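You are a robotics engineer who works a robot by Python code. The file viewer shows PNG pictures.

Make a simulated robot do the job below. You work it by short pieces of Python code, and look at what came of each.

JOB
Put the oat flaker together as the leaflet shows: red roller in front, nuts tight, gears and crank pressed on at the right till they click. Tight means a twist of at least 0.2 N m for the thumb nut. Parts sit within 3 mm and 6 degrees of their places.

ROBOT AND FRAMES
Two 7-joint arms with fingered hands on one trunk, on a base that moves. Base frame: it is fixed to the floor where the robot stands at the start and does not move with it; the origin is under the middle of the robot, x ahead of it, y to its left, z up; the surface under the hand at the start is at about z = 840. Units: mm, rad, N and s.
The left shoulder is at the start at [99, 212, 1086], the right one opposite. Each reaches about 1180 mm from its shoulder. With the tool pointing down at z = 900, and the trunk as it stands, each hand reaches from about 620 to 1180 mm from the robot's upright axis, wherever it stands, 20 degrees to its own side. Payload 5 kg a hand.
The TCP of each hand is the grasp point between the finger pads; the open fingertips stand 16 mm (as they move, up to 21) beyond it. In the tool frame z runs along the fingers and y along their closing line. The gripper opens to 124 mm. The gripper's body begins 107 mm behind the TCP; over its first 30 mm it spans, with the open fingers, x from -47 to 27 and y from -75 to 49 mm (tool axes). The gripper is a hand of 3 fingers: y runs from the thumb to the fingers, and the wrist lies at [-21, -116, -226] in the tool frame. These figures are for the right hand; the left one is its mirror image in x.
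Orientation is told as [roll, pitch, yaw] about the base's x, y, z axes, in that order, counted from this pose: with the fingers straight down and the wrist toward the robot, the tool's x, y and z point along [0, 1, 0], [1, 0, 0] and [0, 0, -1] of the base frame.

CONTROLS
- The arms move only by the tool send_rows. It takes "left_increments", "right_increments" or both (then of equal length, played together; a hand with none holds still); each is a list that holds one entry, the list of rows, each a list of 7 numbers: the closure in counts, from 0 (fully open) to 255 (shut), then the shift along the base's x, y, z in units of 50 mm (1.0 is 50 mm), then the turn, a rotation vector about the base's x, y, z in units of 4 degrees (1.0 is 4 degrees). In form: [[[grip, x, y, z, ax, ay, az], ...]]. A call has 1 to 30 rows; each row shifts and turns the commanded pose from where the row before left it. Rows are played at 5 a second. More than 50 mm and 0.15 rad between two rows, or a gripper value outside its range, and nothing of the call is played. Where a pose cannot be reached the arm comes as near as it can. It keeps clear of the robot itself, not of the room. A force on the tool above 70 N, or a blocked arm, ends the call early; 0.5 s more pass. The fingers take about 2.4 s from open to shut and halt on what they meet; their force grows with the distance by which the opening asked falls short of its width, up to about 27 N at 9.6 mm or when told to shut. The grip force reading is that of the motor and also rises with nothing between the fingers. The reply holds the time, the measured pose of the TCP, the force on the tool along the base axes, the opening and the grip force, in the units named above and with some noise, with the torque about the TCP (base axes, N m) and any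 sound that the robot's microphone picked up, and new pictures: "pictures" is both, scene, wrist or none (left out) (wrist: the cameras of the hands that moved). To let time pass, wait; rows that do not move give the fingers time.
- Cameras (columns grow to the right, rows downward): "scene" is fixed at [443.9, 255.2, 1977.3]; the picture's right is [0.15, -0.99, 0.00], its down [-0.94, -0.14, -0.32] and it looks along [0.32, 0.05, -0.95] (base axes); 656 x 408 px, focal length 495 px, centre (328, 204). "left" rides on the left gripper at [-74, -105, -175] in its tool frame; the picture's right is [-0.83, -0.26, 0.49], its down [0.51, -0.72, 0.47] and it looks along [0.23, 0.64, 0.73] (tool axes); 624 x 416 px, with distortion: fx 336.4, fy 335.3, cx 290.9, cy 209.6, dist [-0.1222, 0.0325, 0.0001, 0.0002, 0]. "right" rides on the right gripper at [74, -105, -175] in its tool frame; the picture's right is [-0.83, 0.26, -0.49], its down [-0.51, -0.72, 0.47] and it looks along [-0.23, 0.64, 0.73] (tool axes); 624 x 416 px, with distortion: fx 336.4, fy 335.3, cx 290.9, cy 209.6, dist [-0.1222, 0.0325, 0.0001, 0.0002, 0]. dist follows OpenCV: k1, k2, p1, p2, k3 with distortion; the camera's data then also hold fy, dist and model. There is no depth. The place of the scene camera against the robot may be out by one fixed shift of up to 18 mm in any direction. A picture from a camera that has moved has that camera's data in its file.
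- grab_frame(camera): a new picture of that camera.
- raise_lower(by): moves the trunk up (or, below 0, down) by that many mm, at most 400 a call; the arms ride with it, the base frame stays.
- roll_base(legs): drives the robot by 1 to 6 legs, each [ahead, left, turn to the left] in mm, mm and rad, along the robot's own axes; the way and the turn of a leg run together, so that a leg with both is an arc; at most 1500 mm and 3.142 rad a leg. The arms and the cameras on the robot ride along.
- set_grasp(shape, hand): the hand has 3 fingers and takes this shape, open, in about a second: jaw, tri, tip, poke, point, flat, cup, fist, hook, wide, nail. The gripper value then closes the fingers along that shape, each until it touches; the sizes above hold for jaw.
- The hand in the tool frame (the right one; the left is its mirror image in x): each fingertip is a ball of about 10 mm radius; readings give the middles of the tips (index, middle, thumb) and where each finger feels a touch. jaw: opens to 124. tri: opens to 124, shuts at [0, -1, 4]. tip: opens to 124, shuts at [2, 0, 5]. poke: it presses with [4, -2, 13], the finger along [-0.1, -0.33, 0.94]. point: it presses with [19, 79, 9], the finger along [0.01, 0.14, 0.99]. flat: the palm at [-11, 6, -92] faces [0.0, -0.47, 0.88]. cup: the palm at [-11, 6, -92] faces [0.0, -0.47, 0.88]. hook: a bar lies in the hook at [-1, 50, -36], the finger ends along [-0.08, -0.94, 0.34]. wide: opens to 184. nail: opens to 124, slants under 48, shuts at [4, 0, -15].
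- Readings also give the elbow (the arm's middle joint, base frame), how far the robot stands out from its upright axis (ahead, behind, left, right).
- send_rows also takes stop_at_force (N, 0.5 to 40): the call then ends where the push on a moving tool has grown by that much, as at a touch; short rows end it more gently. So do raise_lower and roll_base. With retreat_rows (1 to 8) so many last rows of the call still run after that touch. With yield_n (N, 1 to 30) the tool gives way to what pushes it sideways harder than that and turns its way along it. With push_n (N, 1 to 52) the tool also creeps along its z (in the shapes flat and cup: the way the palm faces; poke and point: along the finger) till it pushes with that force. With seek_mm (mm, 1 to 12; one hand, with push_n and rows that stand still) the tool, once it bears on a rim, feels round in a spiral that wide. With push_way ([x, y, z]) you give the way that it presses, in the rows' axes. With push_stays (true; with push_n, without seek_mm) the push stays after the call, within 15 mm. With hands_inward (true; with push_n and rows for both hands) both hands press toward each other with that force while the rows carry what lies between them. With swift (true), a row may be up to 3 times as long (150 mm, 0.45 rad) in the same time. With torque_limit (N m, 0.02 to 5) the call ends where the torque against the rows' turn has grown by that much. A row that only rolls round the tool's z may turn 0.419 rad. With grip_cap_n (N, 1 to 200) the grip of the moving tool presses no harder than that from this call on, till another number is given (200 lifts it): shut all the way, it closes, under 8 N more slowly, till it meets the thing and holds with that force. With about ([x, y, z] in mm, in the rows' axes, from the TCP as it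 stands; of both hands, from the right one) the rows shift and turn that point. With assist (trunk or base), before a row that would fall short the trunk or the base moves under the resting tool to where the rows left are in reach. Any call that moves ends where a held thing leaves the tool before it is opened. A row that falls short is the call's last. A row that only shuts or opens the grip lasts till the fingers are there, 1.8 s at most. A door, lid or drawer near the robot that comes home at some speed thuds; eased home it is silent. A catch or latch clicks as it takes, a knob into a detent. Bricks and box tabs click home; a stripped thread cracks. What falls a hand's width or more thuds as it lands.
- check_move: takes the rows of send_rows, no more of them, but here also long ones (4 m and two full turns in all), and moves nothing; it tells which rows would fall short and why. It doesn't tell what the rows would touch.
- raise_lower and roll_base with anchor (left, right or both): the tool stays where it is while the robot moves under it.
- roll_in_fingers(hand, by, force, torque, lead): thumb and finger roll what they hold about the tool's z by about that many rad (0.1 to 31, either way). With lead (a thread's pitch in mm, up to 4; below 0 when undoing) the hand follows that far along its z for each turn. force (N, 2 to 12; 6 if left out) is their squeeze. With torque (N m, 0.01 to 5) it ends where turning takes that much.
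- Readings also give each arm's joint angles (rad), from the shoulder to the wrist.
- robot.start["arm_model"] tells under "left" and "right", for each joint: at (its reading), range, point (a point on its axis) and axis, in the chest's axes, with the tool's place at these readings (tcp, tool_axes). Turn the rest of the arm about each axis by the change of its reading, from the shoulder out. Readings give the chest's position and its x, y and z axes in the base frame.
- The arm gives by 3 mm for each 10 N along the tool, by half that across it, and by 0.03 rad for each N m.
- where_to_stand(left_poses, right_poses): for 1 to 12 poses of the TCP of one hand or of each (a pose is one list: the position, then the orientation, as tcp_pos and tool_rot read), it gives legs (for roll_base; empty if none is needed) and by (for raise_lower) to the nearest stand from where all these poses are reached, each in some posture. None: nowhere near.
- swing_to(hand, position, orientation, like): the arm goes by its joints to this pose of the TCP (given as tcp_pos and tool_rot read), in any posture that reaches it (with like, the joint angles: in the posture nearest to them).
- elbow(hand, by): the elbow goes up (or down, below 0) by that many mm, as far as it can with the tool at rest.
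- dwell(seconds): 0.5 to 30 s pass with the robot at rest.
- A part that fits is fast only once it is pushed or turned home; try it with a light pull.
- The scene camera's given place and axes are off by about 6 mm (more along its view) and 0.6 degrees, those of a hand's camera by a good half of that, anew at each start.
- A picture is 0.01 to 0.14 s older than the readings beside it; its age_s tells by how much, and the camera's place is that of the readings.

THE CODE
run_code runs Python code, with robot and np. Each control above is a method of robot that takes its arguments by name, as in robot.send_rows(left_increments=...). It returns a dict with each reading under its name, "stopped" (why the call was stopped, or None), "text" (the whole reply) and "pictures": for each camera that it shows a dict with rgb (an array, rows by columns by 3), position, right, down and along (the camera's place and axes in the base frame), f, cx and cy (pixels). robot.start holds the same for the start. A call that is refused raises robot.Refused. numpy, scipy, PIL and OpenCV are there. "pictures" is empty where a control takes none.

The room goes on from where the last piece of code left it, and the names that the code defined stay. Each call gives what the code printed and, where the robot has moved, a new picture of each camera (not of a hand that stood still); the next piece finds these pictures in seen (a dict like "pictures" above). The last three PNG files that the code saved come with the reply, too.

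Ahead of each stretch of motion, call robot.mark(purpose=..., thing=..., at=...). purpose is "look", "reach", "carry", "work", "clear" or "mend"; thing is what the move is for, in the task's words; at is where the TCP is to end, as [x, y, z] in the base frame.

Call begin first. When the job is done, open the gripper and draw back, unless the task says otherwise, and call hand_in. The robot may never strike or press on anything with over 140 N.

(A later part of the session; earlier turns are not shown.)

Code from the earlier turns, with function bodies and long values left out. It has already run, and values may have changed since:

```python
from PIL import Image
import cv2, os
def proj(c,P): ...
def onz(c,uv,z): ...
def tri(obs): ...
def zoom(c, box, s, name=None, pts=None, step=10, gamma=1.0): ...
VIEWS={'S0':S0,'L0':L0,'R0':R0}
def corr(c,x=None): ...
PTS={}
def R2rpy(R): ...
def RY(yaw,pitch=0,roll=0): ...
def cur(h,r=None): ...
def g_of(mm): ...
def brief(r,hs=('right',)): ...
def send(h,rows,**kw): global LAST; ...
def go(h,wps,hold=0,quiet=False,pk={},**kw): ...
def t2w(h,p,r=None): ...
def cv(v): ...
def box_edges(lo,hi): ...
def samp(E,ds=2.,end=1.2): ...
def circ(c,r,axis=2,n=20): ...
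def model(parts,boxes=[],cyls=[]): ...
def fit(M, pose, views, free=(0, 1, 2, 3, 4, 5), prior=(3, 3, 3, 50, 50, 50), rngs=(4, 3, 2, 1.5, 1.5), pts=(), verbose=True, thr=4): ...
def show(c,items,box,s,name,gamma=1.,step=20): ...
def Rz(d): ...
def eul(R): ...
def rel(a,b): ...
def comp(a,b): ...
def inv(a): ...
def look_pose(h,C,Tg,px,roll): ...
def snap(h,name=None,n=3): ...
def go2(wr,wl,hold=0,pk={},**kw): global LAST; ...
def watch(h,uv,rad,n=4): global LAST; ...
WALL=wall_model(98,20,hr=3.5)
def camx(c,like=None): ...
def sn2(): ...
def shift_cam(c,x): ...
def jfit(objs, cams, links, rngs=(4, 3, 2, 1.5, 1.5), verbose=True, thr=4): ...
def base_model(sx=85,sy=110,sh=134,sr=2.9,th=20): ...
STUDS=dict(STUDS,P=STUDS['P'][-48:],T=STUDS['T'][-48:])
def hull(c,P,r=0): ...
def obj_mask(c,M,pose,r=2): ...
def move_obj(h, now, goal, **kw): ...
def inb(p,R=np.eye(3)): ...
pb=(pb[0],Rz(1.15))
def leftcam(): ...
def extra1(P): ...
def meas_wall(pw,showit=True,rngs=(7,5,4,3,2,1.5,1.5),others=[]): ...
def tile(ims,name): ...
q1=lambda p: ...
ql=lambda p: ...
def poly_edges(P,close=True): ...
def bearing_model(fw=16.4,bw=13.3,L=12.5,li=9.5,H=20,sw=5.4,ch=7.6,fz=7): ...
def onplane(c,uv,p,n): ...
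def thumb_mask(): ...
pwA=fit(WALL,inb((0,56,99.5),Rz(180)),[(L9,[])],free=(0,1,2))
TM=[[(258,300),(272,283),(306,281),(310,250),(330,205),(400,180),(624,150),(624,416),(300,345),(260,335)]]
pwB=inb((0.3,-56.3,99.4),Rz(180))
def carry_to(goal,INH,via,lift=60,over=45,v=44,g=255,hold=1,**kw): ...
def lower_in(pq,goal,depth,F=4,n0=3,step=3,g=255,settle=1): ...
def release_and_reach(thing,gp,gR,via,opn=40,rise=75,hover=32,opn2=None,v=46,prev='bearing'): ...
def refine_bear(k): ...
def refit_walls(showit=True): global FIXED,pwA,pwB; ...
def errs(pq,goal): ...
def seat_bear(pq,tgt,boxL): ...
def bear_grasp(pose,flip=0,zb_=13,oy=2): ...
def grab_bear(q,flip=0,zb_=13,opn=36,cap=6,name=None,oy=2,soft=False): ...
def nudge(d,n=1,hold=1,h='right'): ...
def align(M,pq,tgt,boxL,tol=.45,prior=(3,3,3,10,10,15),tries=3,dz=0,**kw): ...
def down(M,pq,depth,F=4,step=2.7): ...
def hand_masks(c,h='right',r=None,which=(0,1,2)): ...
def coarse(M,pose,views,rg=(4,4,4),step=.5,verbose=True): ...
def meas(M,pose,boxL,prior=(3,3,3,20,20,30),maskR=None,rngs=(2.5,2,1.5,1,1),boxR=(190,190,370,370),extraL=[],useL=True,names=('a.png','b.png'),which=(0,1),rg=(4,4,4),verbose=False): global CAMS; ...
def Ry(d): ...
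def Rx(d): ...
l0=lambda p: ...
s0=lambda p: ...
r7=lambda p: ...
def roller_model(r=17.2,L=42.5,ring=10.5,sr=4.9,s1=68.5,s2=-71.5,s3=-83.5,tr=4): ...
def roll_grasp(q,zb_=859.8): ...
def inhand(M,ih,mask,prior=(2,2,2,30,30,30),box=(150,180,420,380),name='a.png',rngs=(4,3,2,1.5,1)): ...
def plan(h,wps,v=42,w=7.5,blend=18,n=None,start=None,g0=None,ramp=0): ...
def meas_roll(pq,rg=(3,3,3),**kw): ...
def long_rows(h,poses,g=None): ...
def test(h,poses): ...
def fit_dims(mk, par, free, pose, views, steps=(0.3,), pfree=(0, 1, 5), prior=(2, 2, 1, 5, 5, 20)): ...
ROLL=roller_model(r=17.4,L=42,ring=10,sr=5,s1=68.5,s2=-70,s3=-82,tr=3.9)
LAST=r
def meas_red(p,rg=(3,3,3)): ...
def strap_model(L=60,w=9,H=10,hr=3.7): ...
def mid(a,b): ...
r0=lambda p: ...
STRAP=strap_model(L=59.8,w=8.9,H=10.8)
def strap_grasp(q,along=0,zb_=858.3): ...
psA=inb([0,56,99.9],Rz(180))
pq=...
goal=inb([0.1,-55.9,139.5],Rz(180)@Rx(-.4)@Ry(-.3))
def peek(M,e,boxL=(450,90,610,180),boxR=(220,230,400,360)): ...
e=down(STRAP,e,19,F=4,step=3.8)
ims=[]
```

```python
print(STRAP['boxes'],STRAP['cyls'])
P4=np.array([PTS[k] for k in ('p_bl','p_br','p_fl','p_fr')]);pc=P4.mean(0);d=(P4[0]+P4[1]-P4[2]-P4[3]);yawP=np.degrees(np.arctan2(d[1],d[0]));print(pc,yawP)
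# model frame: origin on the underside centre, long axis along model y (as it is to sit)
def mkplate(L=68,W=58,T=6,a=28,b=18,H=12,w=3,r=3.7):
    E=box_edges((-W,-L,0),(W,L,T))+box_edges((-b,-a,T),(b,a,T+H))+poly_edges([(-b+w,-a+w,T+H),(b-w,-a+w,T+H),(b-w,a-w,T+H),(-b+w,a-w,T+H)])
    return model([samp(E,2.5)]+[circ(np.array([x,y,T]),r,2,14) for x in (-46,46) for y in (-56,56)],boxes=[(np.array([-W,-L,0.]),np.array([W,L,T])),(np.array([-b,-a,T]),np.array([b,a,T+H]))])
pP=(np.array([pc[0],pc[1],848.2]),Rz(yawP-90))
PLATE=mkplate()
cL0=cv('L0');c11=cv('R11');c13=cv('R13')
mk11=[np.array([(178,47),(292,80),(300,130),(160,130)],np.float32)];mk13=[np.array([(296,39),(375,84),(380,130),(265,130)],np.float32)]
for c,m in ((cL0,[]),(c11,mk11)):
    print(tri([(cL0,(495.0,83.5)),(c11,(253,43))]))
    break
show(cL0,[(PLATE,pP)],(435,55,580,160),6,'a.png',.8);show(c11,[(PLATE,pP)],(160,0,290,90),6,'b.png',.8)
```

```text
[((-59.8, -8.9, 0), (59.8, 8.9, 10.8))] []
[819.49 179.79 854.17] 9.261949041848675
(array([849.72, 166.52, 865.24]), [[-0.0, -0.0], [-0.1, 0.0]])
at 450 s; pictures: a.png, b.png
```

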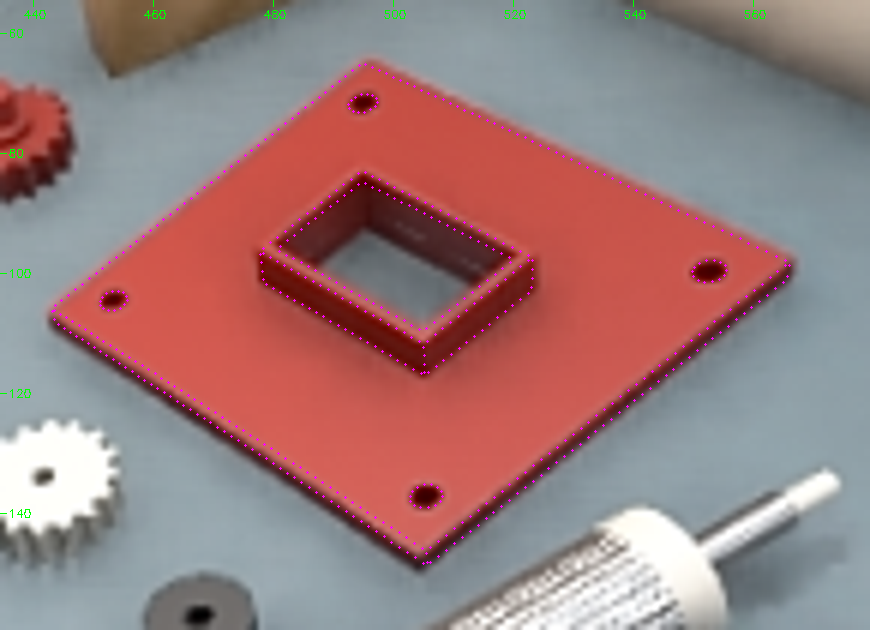

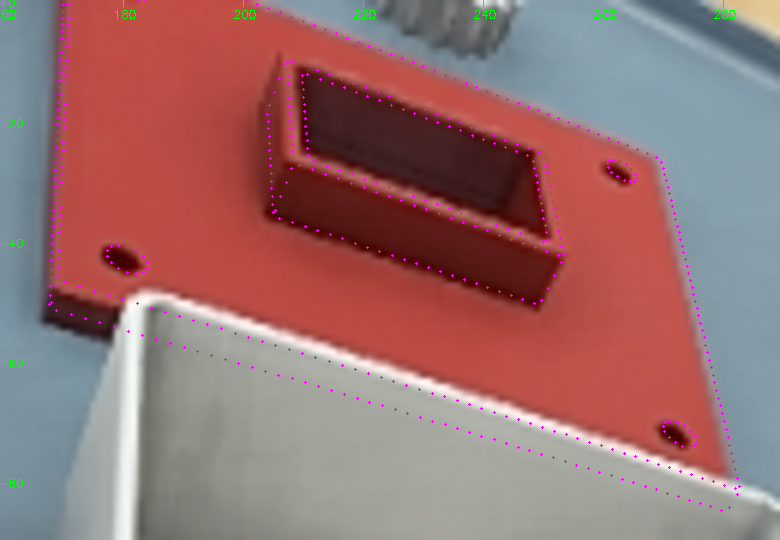

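```python
par=dict(L=68,W=58,T=7,a=28.5,b=18,H=12,w=2.7,r=3.7)
pP=(np.array([pc[0],pc[1],847.2]),Rz(yawP-90))
par=fit_dims(mkplate,par,['L','W','T','a','b','H','w','r'],pP,[(cL0,[]),(c11,mk11),(c13,mk13),(cv('S0'),[])],pfree=(0,1,2,5),prior=(2,2,1,5,5,20))
PLATE=mkplate(**par)
pP=fit(PLATE,pP,[(cL0,[]),(c11,mk11),(c13,mk13)],free=(0,1,2,5));print(pP[0],eul(pP[1]))
show(cL0,[(PLATE,pP)],(435,55,580,160),6,'a.png',.8);show(c11,[(PLATE,pP)],(160,0,290,90),6,'b.png',.8)
```

```text
{'L': np.float64(67.87), 'W': np.float64(59.9), 'T': np.float64(7.61), 'a': np.float64(28.97), 'b': np.float64(18.95), 'H': np.float64(13.85), 'w': np.float64(3.25), 'r': np.float64(3.3)} [[818.8, 180.3, 847.6], [818.5, 179.8, 845.6], [819.5, 179.8, 847.0], [821.1, 179.5, 842.2]]
fit dx [ 0.13 -0.22 -0.95  0.    0.   -4.68] sd [0.06 0.05 0.06 1.07] n [553, 375, 433] med px 0.235
[819.62 179.56 846.25] [  0.     0.   -81.01]
at 450 s; pictures: a.png, b.png
```

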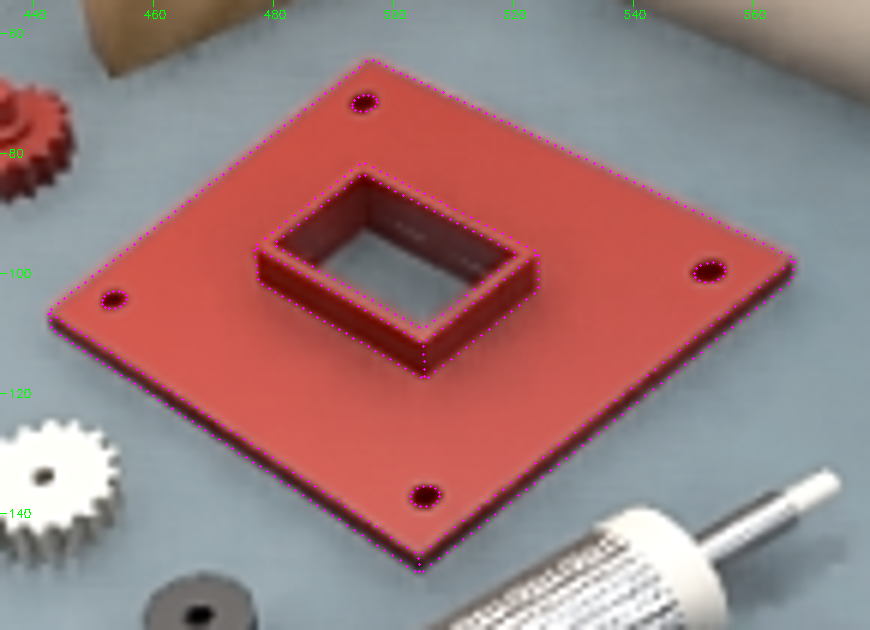

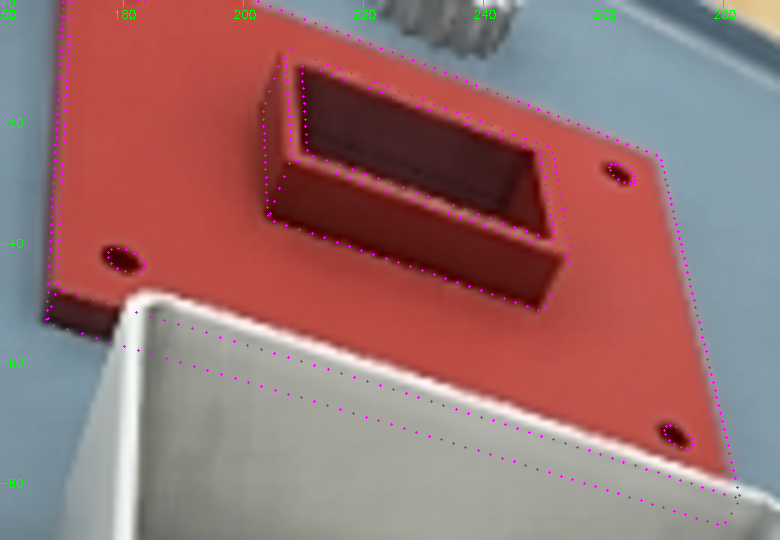

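```python
par.update(L=68,W=60,T=8,a=28.7,b=18.7,H=12.3,w=3,r=3.5);PLATE=mkplate(**par);pP[0][2]=846.2
def plate_grasp(q):
    R=RY(eul(q[1])[2]+90,-0.5);p=q[0]+R@[2,1,0];p[2]=q[0][2]+8+15.5;return p,R
gp,gR=plate_grasp(pP);print(gp,np.degrees(R2rpy(gR)))
r=send('right',[[255,0,0,-2.5/50,0,0,0]],stop_at_force=4);print(r['stopped'],r['right_force'])
r=release_and_reach('top plate',gp,gR,[(np.array([775,480,1050.]),RY(65,-2),g_of(50))],opn=28,opn2=74,rise=62,hover=28,prev='second strap')
a=corr(snap('right','R22',2));b=leftcam()
pP2=fit(PLATE,pP,[(a,hand_masks(a)+TM)],free=(0,1,5),prior=(3,3,2,1,1,20))
show(a,[(PLATE,pP2)],(160,150,460,416),3.3,'a.png',.7)
psB=inb([0,-56,99.9],Rz(180))
show(b,[(STRAP,psA),(STRAP,psB)],(380,110,610,260),4.2,'b.png',.7)
```

```text
[820.3  181.69 869.7 ] [-0.   -0.5   8.99]
None [0.0, -0.9, 0.3]
released 28.1 [0.8, -0.1, 0.1] None
t 458.6 stopped: None
  right p [821.5, 181.4, 894.7] rpy [-0.06 -0.4   8.88] F [0.3, 1.1, -0.4] T [-0.01, 0.0, 0.01] open 72.6 ff 0.1
   tips [[9.9, 46.4, 5.1], [-15.8, 47.2, 5.2], [0.0, -48.3, 3.8]] elbow [437.3, -201.1, 1203.4] q [1.648, 1.026, -1.56, 1.993, 0.754, -1.0, 1.037]
   > right joints allow a turn about the tool's z of: [2.094, -3.665]
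fit dx [-0.17  0.99  0.    0.    0.    2.32] sd [0.04 0.04 0.85] n [360] med px 0.31
at 459 s; pictures: scene, right, a.png, b.png
```

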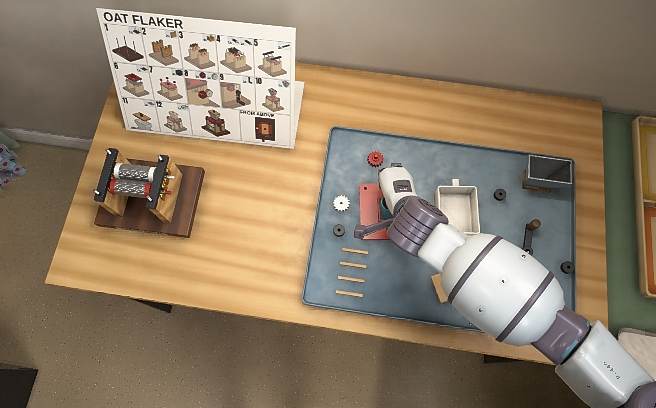

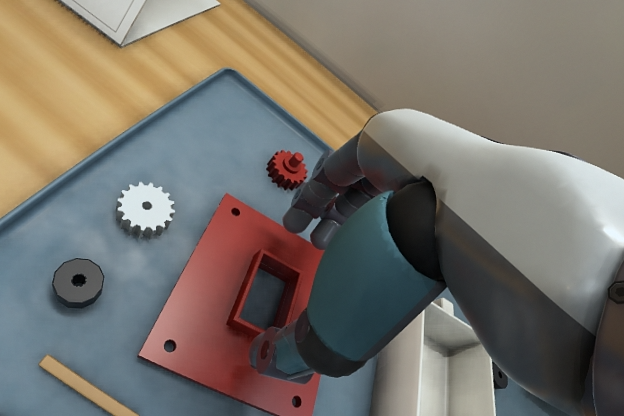

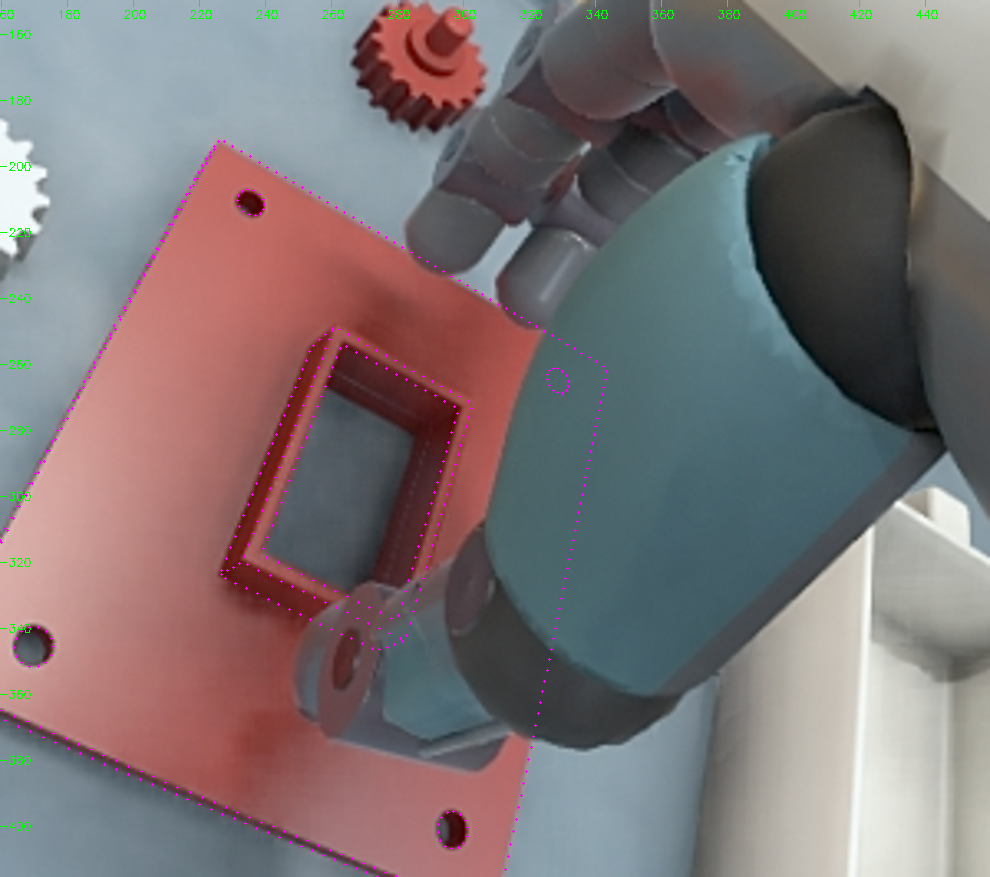

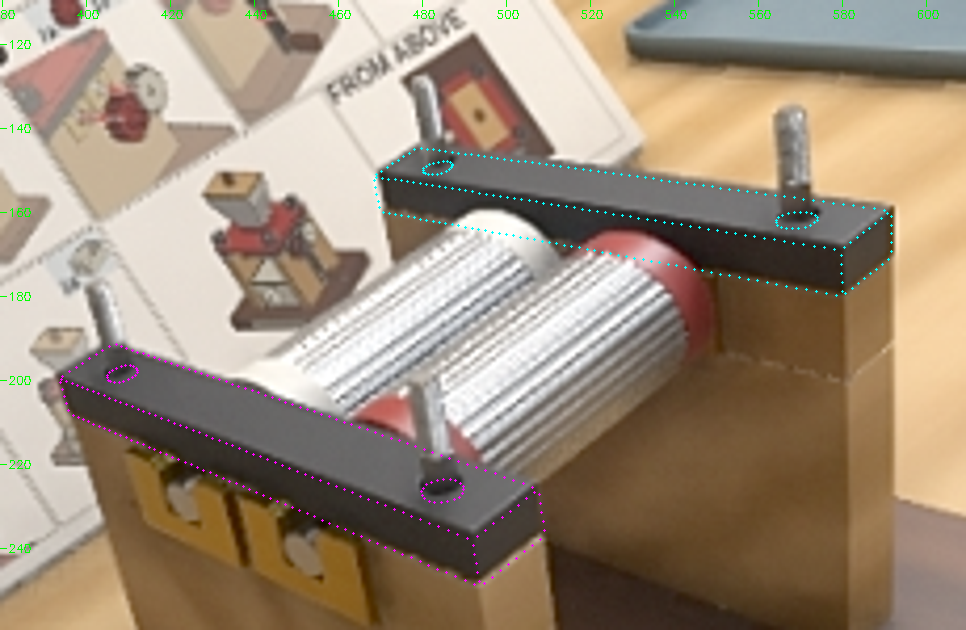

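```python
gp,gR=plate_grasp(pP2)
robot.mark(purpose='reach',thing='top plate',at=gp.tolist())
r=go('right',[(gp+[0,0,7],gR,g_of(70))],pk=dict(n=2),quiet=True)
r=go('right',[(gp+[0,0,-2.5],gR,g_of(70))],pk=dict(n=4),stop_at_force=3)
a=corr(snap('right','R23',2))
q2=fit(PLATE,pP2,[(a,hand_masks(a)+TM)],free=(0,1,2,5),prior=(2,2,2,1,1,10))
show(a,[(PLATE,q2)],(160,150,460,416),3.3,'a.png',.7)
print(rel(cur('right'),q2)[0], t2w('right',np.array(LAST['right_fingertips'])))
```

```text
t 462.7 stopped: stopped in row 4 (right hand): the force on the tool changed by as much as was asked; the commanded pose now lies on the row's line, as far along as the tool got
  right p [821.4, 183.1, 869.5] rpy [ 0.   -0.46  9.4 ] F [0.0, 0.0, 1.0] T [-0.02, 0.0, 0.01] open 69.4 ff 0.0
   tips [[8.7, 43.8, 4.6], [-14.6, 44.2, 5.5], [0.0, -46.2, 4.3]] elbow [440.8, -197.4, 1191.1] q [1.606, 1.012, -1.562, 1.972, 0.712, -0.974, 1.045]
   > right joints allow a turn about the tool's z of: [2.094, -3.665]
   > stopped in row 4 (right hand): the force on the tool changed by as much as was asked; the commanded pose now lies on the row's line, as far along as the tool got
fit dx [ 1.05 -1.14  0.06  0.    0.    0.11] sd [0.06 0.04 0.15 0.8 ] n [309] med px 0.215
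[-3.49 -1.67 23.23] [[863.23 198.84 865.25]
 [867.43 175.92 864.35]
 [775.86 175.56 864.83]]
at 463 s; pictures: scene, right, a.png
```

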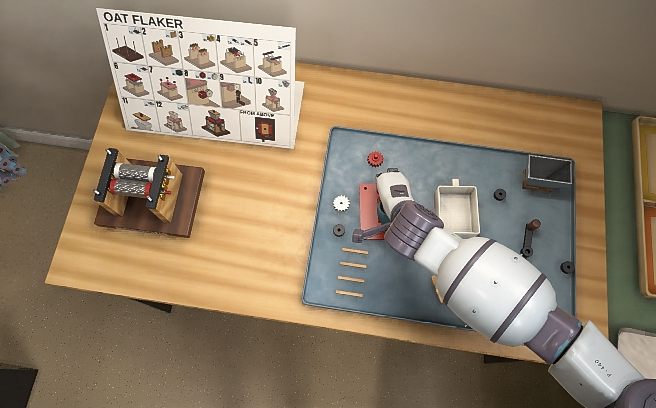

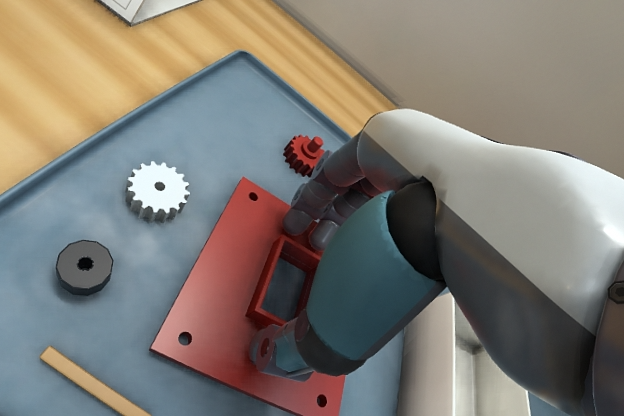

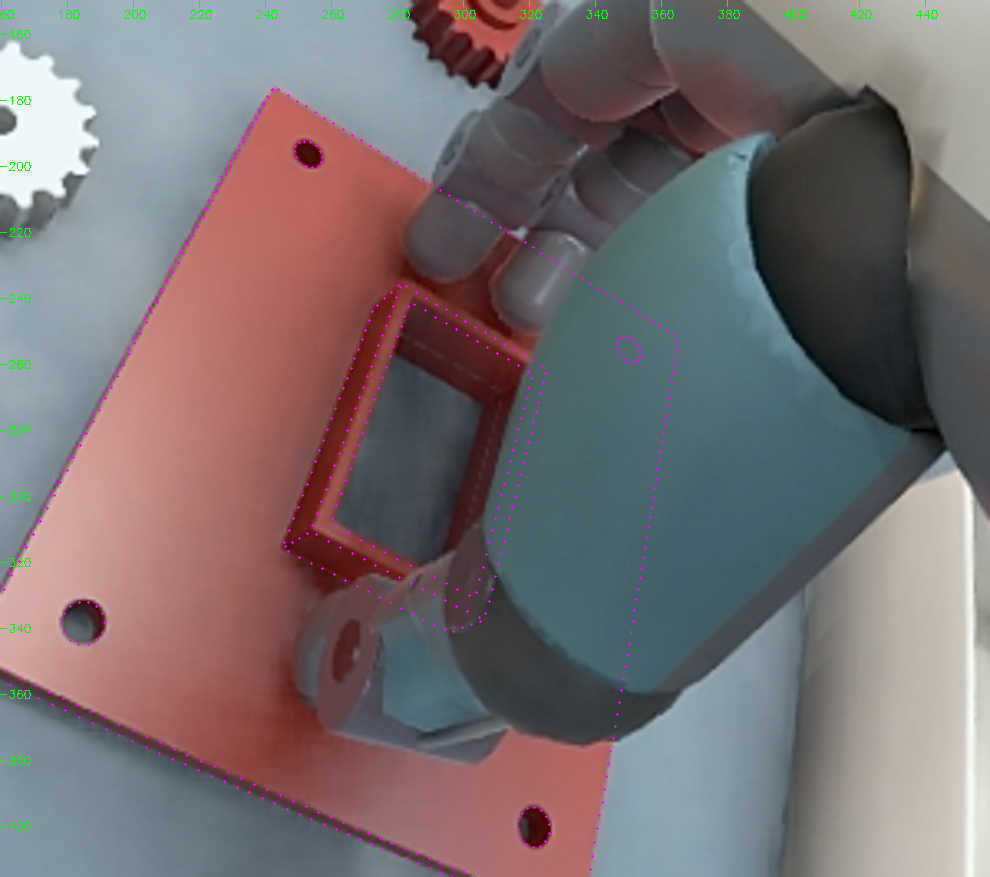

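```python
r=send('right',[[255,0,-.8/50,-.5/50,0,0,0]]+[[255,0,0,0,0,0,0]],grip_cap_n=15);brief(r)
robot.mark(purpose='carry',thing='top plate',at=inb([0,0,135])[0].tolist())
r=go('right',[(cur('right')[0]+[0,0,22],None,255)],pk=dict(n=3),hold=3)
a=corr(snap('right',None,1))
MP=[np.array([(276,230),(282,205),(300,175),(330,140),(460,140),(460,290),(372,358),(345,374),(300,378),(252,362),(245,335),(265,315),(300,308),(303,255),(283,248)],np.float32)]
q3=fit(PLATE,(q2[0]+[0,0,22],q2[1]),[(a,MP)],prior=(2,2,3,50,50,20))
show(a,[(PLATE,q3)],(140,150,440,416),3.3,'a.png',.7)
print(rel(cur('right'),q3)[0], eul(q3[1]))
```

```text
t 466.9 stopped: None
  right p [820.3, 182.2, 868.8] rpy [ 0.   -0.34  9.4 ] F [1.1, -0.1, 1.1] T [0.01, -0.04, -0.01] open 50.5 ff 14.9
   tips [[9.0, 35.2, 5.1], [-15.9, 33.9, 5.5], [0.1, -38.4, 4.3]] elbow [437.3, -198.5, 1192.3] q [1.606, 1.012, -1.562, 1.972, 0.714, -0.974, 1.042]
   > right_touch: [[8.9, 26.8, 4.5], [-16.5, 26.5, 5.2], [0.4, -30.5, 3.7]]
   > right joints allow a turn about the tool's z of: [2.094, -3.665]
t 468.5 stopped: None
  right p [821.1, 182.6, 890.2] rpy [ 0.   -0.46  9.4 ] F [-0.2, 0.9, -3.3] T [0.02, 0.0, -0.01] open 50.0 ff 14.9
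   tips [[8.1, 33.7, 4.3], [-14.9, 33.7, 5.6], [0.1, -38.4, 4.3]] elbow [439.0, -200.2, 1198.0] q [1.627, 1.023, -1.543, 1.991, 0.745, -0.998, 1.026]
   > left_mean force: [-0.04, 0.08, 0.16]
   > right_mean force: [-0.2, 0.25, -3.25]
   > right_touch: [[8.0, 27.1, 5.1], [-15.2, 27.3, 5.5], [0.6, -31.5, 3.6]]
   > right joints allow a turn about the tool's z of: [2.094, -3.665]
fit dx [-0.91 -0.55 -1.54  1.2   6.01 -0.46] sd [0.1  0.06 0.15 2.78 3.09 0.82] n [326] med px 0.165
[-3.44 -2.28 23.46] [ -0.33   0.12 -80.89]
at 469 s; pictures: scene, right, a.png
```

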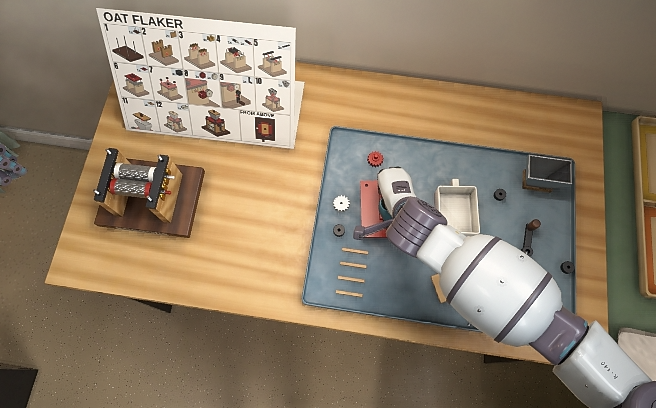

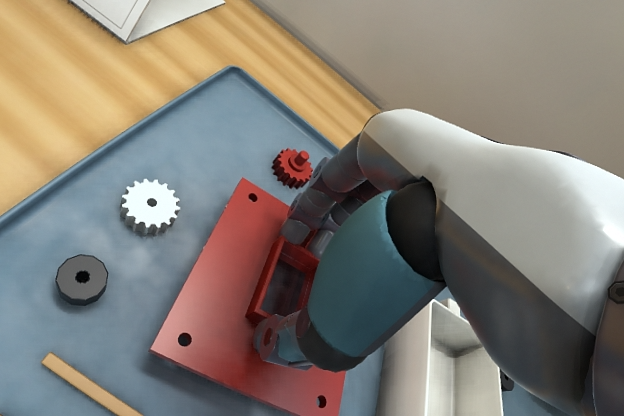

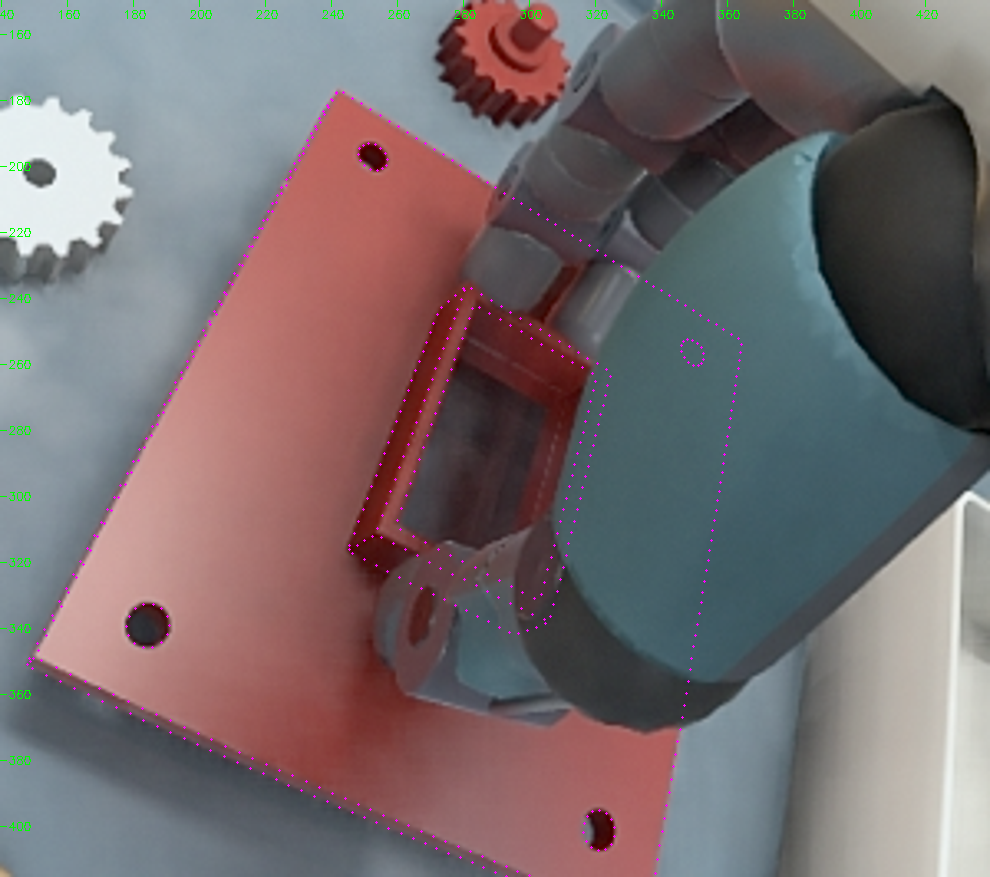

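```python
ih=rel(cur('right'),q3)
r=send('right',[[255,0,0,0,0,0,0]]*3,grip_cap_n=20)
ih=inhand(PLATE,ih,MP,name=None)
r=robot.dwell(seconds=1.5);LAST=r
ih=inhand(PLATE,ih,MP,box=(140,150,440,416))
print(r['right_opening'],r['right_finger_force'])
```

```text
t 471.6 in hand [-3.4  -2.41 23.17] world rot [ -0.46   0.69 -80.25]
t 473.7 in hand [-3.36 -2.37 23.25] world rot [ -0.37   0.62 -80.37]
49.6 20.2
at 474 s; pictures: scene, a.png
```

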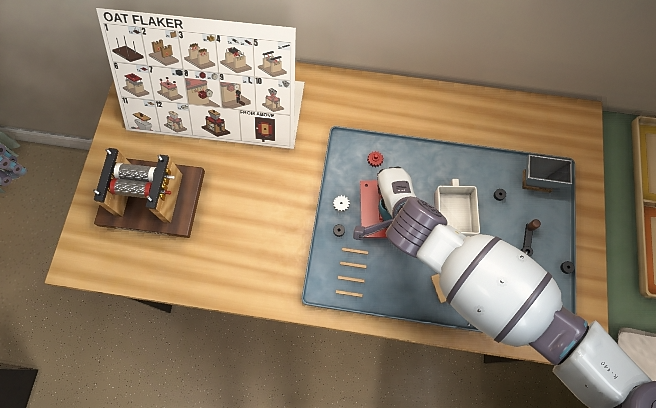

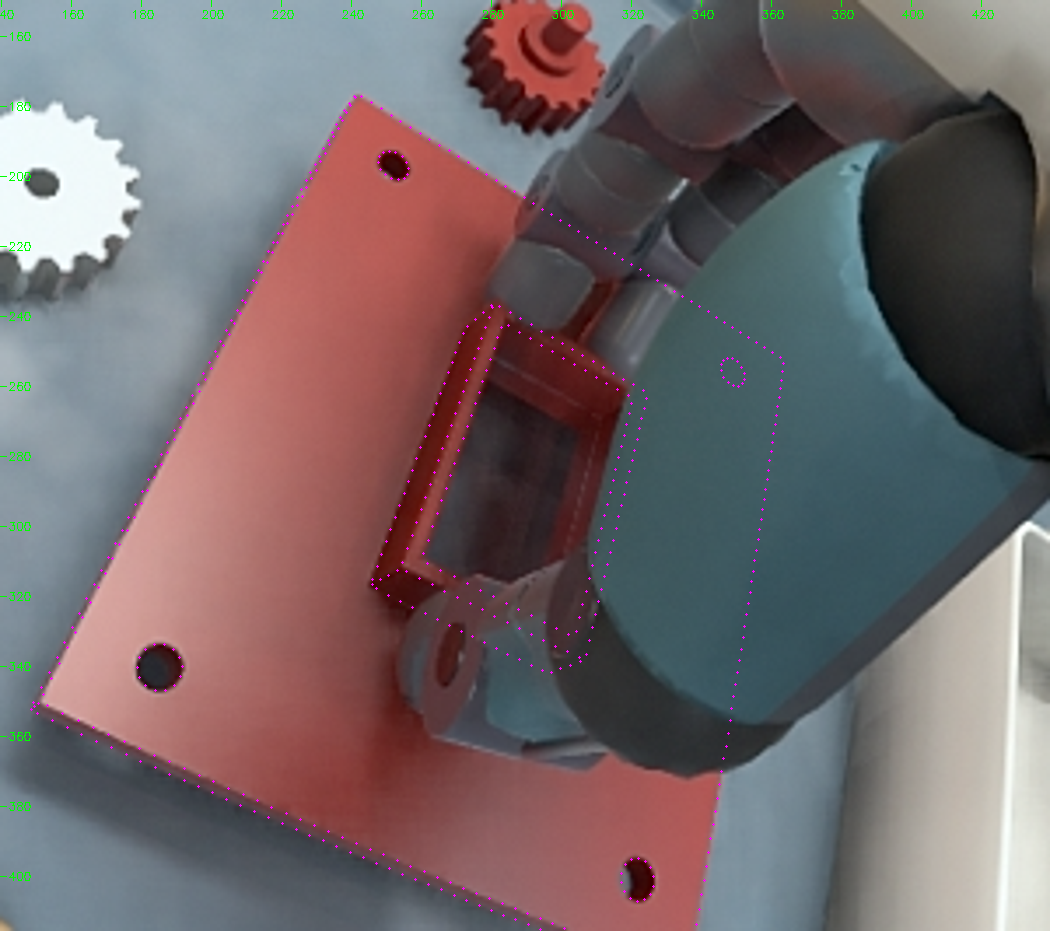

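```python
print(WALL['boxes'],STUDS['cyls'],ROLL['cyls'],rel(pb,pwA)[0],eul(rel(pb,pwA)[1]),rel(pb,pwB)[0],eul(rel(pb,pwB)[1]))
bL=b;cR=CAMS[0]
print(rel(pb,(onz(cR,(130,374),865),np.eye(3)))[0],rel(pb,(onz(cR,(212,199),865),np.eye(3)))[0],rel(pb,(onz(bL,(378.5,289.5),865),np.eye(3)))[0],rel(pb,(onz(bL,(497,371),865),np.eye(3)))[0])
Image.fromarray(zoom(bL,(360,120,624,410),3.6,gamma=.7)).save('a.png')
```

```text
[((-60, -9.0, -98), (60, 9.0, -20)), ((32.0, -9.0, -21), (60, 9.0, 0)), ((-60, -9.0, -21), (-32.0, 9.0, 0)), ((-4.0, -9.0, -21), (4.0, 9.0, 0))] [(array([-46., -56.,   0.]), 2.9, 2, 0, 134), (array([-46.,  56.,   0.]), 2.9, 2, 0, 134), (array([ 46., -56.,   0.]), 2.9, 2, 0, 134), (array([46., 56.,  0.]), 2.9, 2, 0, 134)] [(array([0., 0., 0.]), 17.4, 1, -42, 42), (array([0., 0., 0.]), 5, 1, 42, 68.5), (array([0., 0., 0.]), 5, 1, -70, -42), (array([0., 0., 0.]), 3.9, 1, -82, -70)] [-0.07 56.27 99.4 ] [ -0.14  -0.08 179.75] [  0.27 -56.79  99.48] [  -0.05   -0.03 -179.9 ]
[ -83.3  -112.74   -0.07] [-90.37  99.83  -0.07] [ 80.56 108.66  -0.07] [-79.1   99.03  -0.07]
at 474 s; pictures: a.png
```

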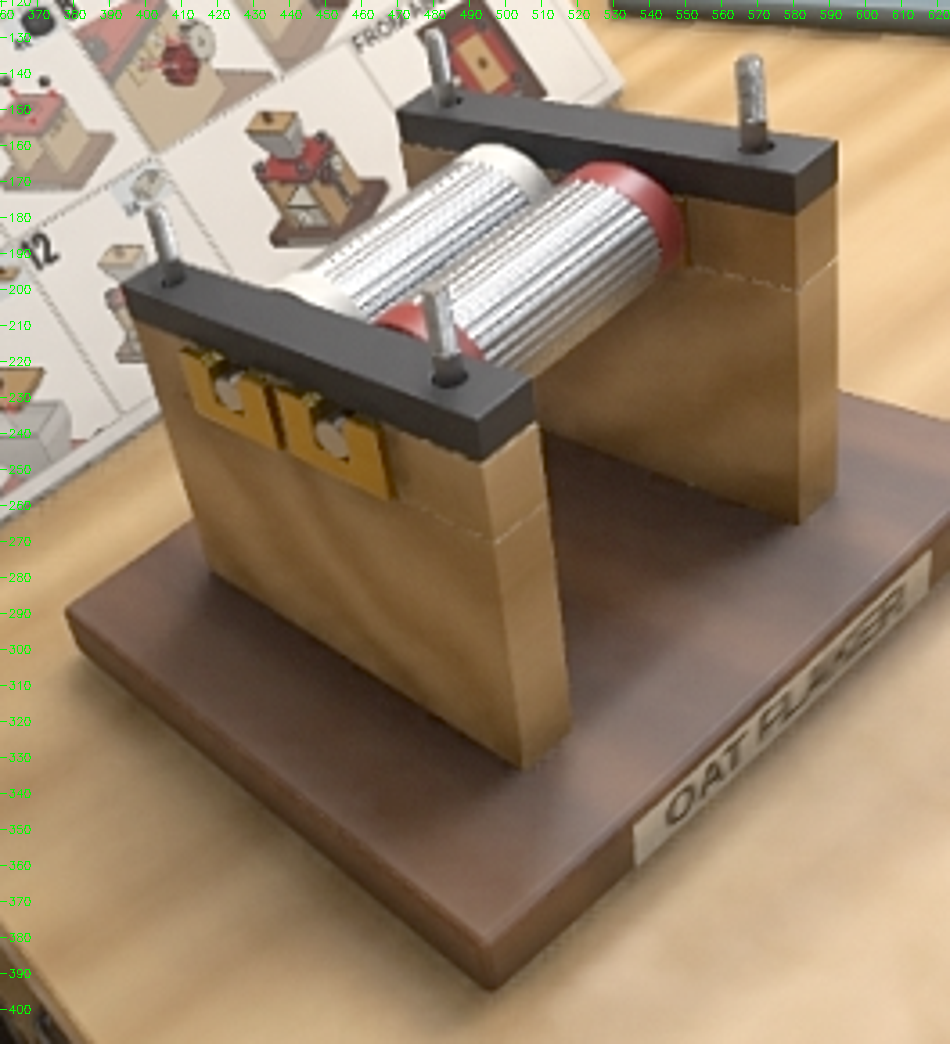

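```python
def mkassy(zt=111.5,yA=56,yB=-56,xA=0,xB=0,bx0=-84,bx1=84,by0=-112,by1=106,bz=1.2,plate=None,studs=True):
    E=[];B=[];C=[]
    for (x,y) in ((-.07,56.27),(.27,-56.79)):
        lo,hi=(x-60,y-9,1.4),(x+60,y+9,99.4);B.append((lo,hi));E+=[e for e in box_edges(lo,hi) if not (e[0][2]>99 and e[1][2]>99)]
    for (x,y) in ((xA,yA),(xB,yB)):
        lo,hi=(x-60,y-9,99.5),(x+60,y+9,zt);B.append((lo,hi));E+=[e for e in box_edges(lo,hi) if not (e[0][2]<100 and e[1][2]<100 and abs(e[0][0]-e[1][0])>100)]
    parts=[samp(E,2.5)]
    for x in (-18,17.7):
        C.append((np.array([x,-.5,91.4]),17.4,1,-42,42))
    if studs:
        for x in (-46,46):
            for y in (-56,56): C.append((np.array([x,y,0.]),2.9,2,zt+.5 if plate is None else zt+8.5,134))
    if plate is not None:
        q=rel(pb,plate);parts.append((q[0]+PLATE['P']@q[1].T,PLATE['T']@q[1].T))
        for lo,hi in PLATE['boxes']: B.append((lo+q[0]+[.4,.4,.3],hi+q[0]-[.4,.4,.3]))
    return model(parts,boxes=B,cyls=C)
pa=fit_dims(mkassy,dict(zt=111.5,yA=56,yB=-56,xA=0,xB=0),['zt','yA','yB','xA','xB'],pb,[(bL,[])],pfree=(0,1,2,5),prior=(.3,.3,.3,1,1,1))
ASSY=mkassy(**pa)
show(bL,[(ASSY,pb)],(380,110,610,350),4.2,'a.png',.7)
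```

```text
{'zt': np.float64(110.95), 'yA': np.float64(55.12), 'yB': np.float64(-58.12), 'xA': np.float64(1.36), 'xB': np.float64(0.65)} [[770.7, 729.0, 865.3]]
at 474 s; pictures: a.png
```

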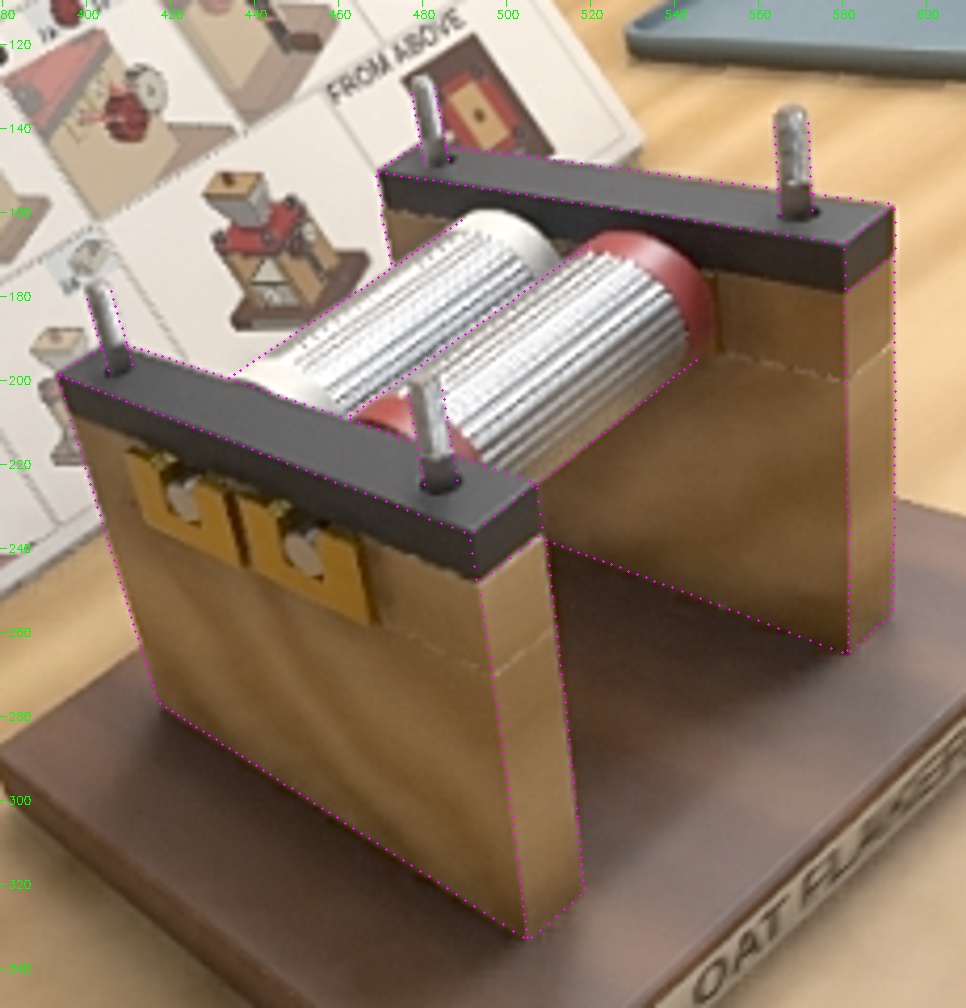

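```python
pa=dict(zt=111.7,yA=56,yB=-56.7,xA=.5,xB=-.1);ASSY=mkassy(**pa)
def meas3(M,pose,maskR,boxL,boxR,prior=(3,3,3,20,20,30),rg=(3,3,3),which=(0,1,2),rngs=(2.5,2,1.5,1,1),extraL=[],extraR=[],fresh=True,verbose=True,cpR=(1.5,1.5,1.5,3,3,3),useL=True,handL=True):
    global CAMS,RAW
    if fresh: RAW=(corr(snap('right',None,1)),leftcam())
    a,b=RAW
    hl=hand_masks(b,which=which) if handL else []
    L0_=[(0,0,maskR)]+([(0,1,hl+extraL)] if useL else [])
    L=[(1,0,maskR+extraR+hand_masks(a)+[obj_mask(a,M,pose,4)]),(1,1,hand_masks(b)+[obj_mask(b,M,pose,3)])]
    objs=[(M,pose,[0]*6),(ASSY,pb,[0]*6)]
    O,C=jfit(objs,[(a,list(cpR)),(b,[.3,.3,.3,.7,.7,.7])],L,rngs=(4,3,2,1.5),verbose=False)
    objs[0]=(M,coarse(M,pose,[(C[l[1]],l[2]) for l in L0_],rg,verbose=verbose),list(prior))
    O,C=jfit(objs,[(C[0],[1,1,1,2.5,2.5,2.5]),(C[1],[.2,.2,.2,.5,.5,.5])],L0_+L,rngs=rngs,verbose=verbose)
    q=rel(pb,O[0]);print('in base',q[0],eul(q[1]),'in hand',rel(cur('right'),O[0])[0])
    for c,box,nm in ((C[1],boxL,'a.png'),(C[0],boxR,'b.png')): show(c,[(M,O[0]),(ASSY,pb)],box,min(10,900/(box[2]-box[0])),nm,.7)
    CAMS=C
    return O[0]
INH=ih
goal=inb([0,0,136.4+9])
tp,tR=comp(goal,inv(INH));print(tp,np.degrees(R2rpy(tR)))
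p0,R0=cur('right')
w=[(p0+[0,5,50],None,255),(np.array([795,400,1035.]),RY(45)),(np.array([772,600,1072.]),RY(80)),(tp+[0,-10,25],tR),(tp,tR)]
r=go('right',w,pk=dict(v=36,blend=20,ramp=3),hold=1)
pq=meas3(PLATE,comp(cur('right'),INH),MP,(370,90,624,250),(130,160,400,416))
```

```text
[ 767.06  730.97 1033.71] [-0.62 -0.83 90.92]
t 480.9 stopped: None
  right p [766.9, 731.7, 1032.2] rpy [-0.52 -0.8  90.64] F [0.4, -0.8, -2.9] T [-0.02, 0.01, -0.02] open 49.1 ff 20.3
   tips [[9.8, 34.3, 5.5], [-15.7, 33.8, 4.8], [-0.4, -39.5, 4.1]] elbow [652.5, 193.0, 1227.6] q [1.826, 0.068, -1.459, 1.433, 1.583, -1.012, -0.283]
   > right_touch: [[9.2, 27.0, 5.1], [-16.8, 27.9, 4.7], [0.6, -30.7, 4.4]]
   > right joints allow a turn about the tool's z of: [2.793, -1.571]
  coarse [-0.5  0.5  1. ] score 429.0 next 396.7 [ 0. -1.  0.]
  obj [ 0.24 -0.53 -0.4   7.84 -1.44 -4.44] sd [0.18 0.21 0.19 1.75 1.97 1.86]
  cam [-0.5   0.15 -0.84 -0.2   1.57  0.64] sd [0.41 0.49 0.33 1.48 1.43 1.51]
  cam [-0.03  0.04 -0.02 -0.05 -0.06 -0.1 ] sd [0.15 0.15 0.17 0.42 0.37 0.45]
  n [301, 383, 190, 468] med px 0.15
in base [ -0.46   0.68 144.48] [ 0.42  0.01 -0.53] in hand [-3.11 -2.39 22.65]
at 482 s; pictures: scene, right, a.png, b.png
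```

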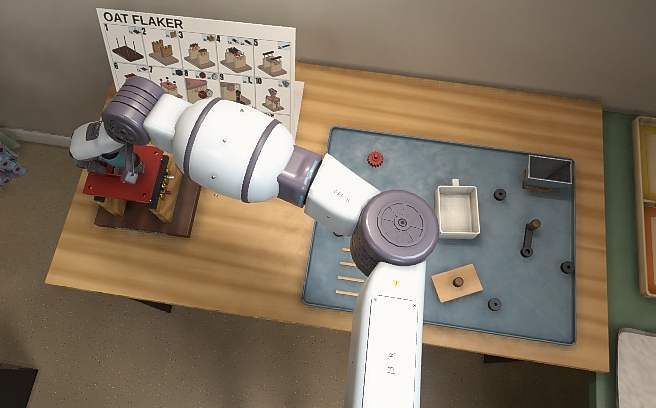

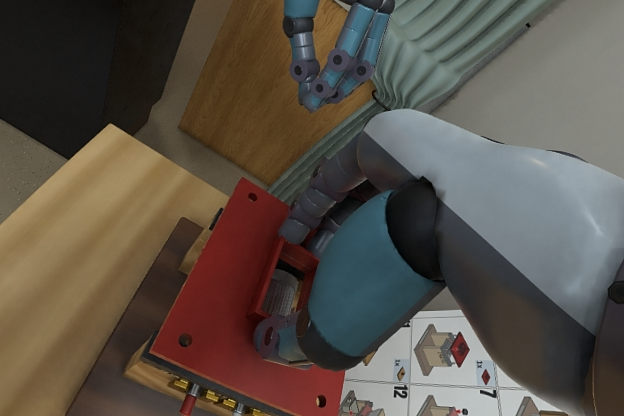

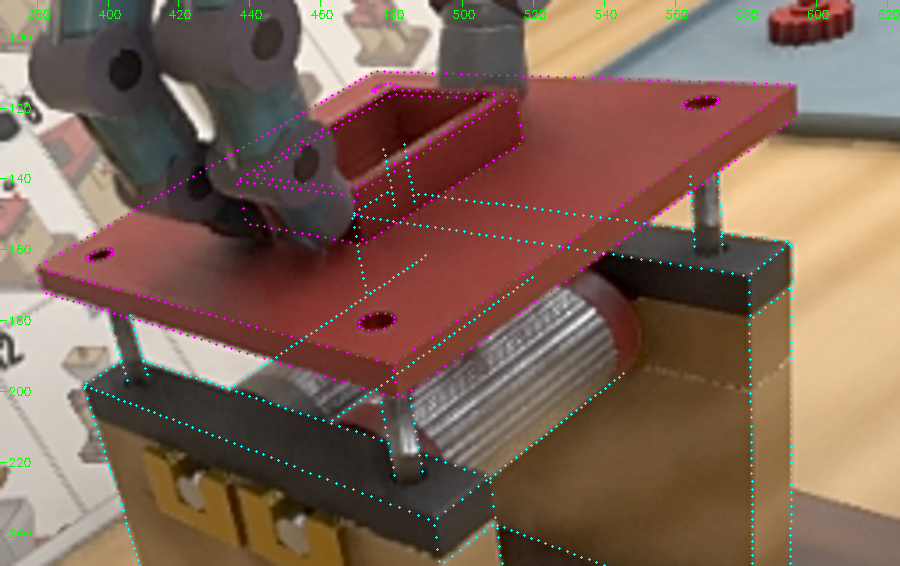

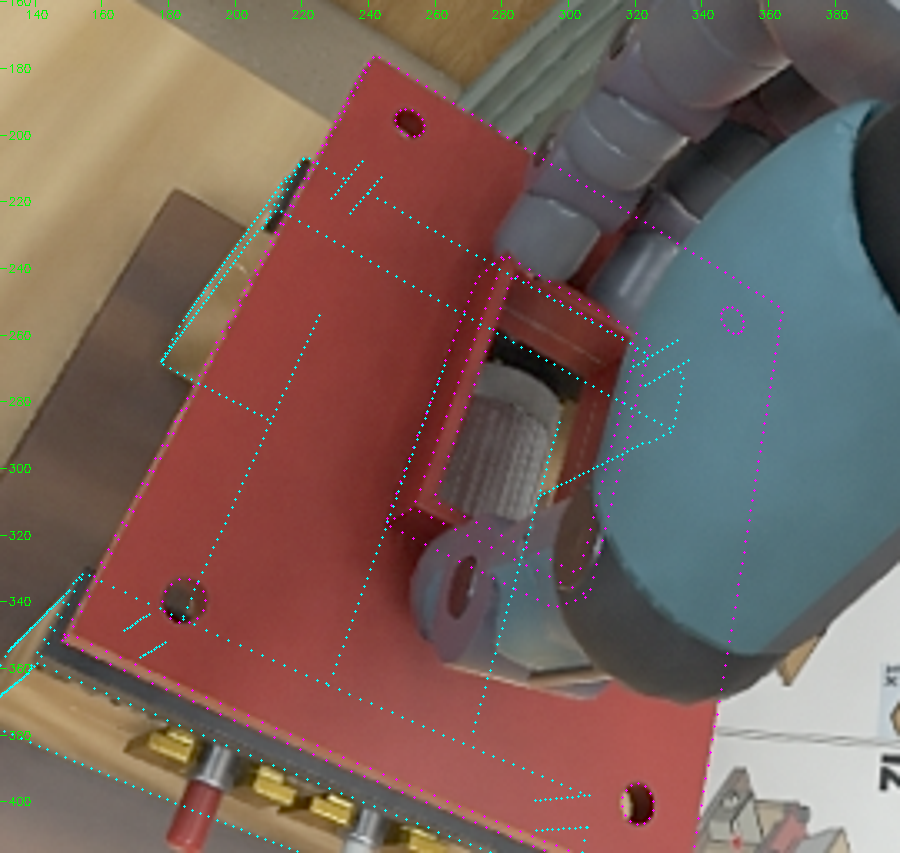

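```python
goal=inb([0,0,139.6])
ih=rel(cur('right'),pq)
r=go('right',[move_obj('right',pq,goal)],pk=dict(n=2),hold=1,quiet=True)
pq=meas3(PLATE,comp(cur('right'),ih),MP,(370,90,624,250),(130,160,400,416),rg=(1.5,1.5,1.5))
for x in (-46,46):
    for y in (-56,56): print(rel(pb,(pq[0]+pq[1]@[x,y,0],np.eye(3)))[0]-[x,y,0])
```

```text
coarse [ 0.  -0.5 -1. ] score 385.2 next 349.3 [-0.5  1.   0. ]
  obj [ -0.75  -0.44  -0.49  -9.3   23.76 -11.28] sd [0.17 0.22 0.19 1.74 1.95 1.89]
  cam [-0.45 -0.02  0.   -0.2   0.76 -0.88] sd [0.41 0.5  0.31 1.51 1.43 1.55]
  cam [-0.    0.01 -0.01 -0.01 -0.04 -0.02] sd [0.15 0.15 0.17 0.42 0.37 0.45]
  n [303, 393, 163, 448] med px 0.14
in base [ -0.57  -0.04 140.01] [-0.44  1.33 -0.44] in hand [-2.32 -3.32 24.12]
[ -0.98   0.31 141.51]
[ -0.14   0.31 140.65]
[ -1.    -0.39 139.37]
[ -0.16  -0.4  138.52]
at 485 s; pictures: scene, right, a.png, b.png
```

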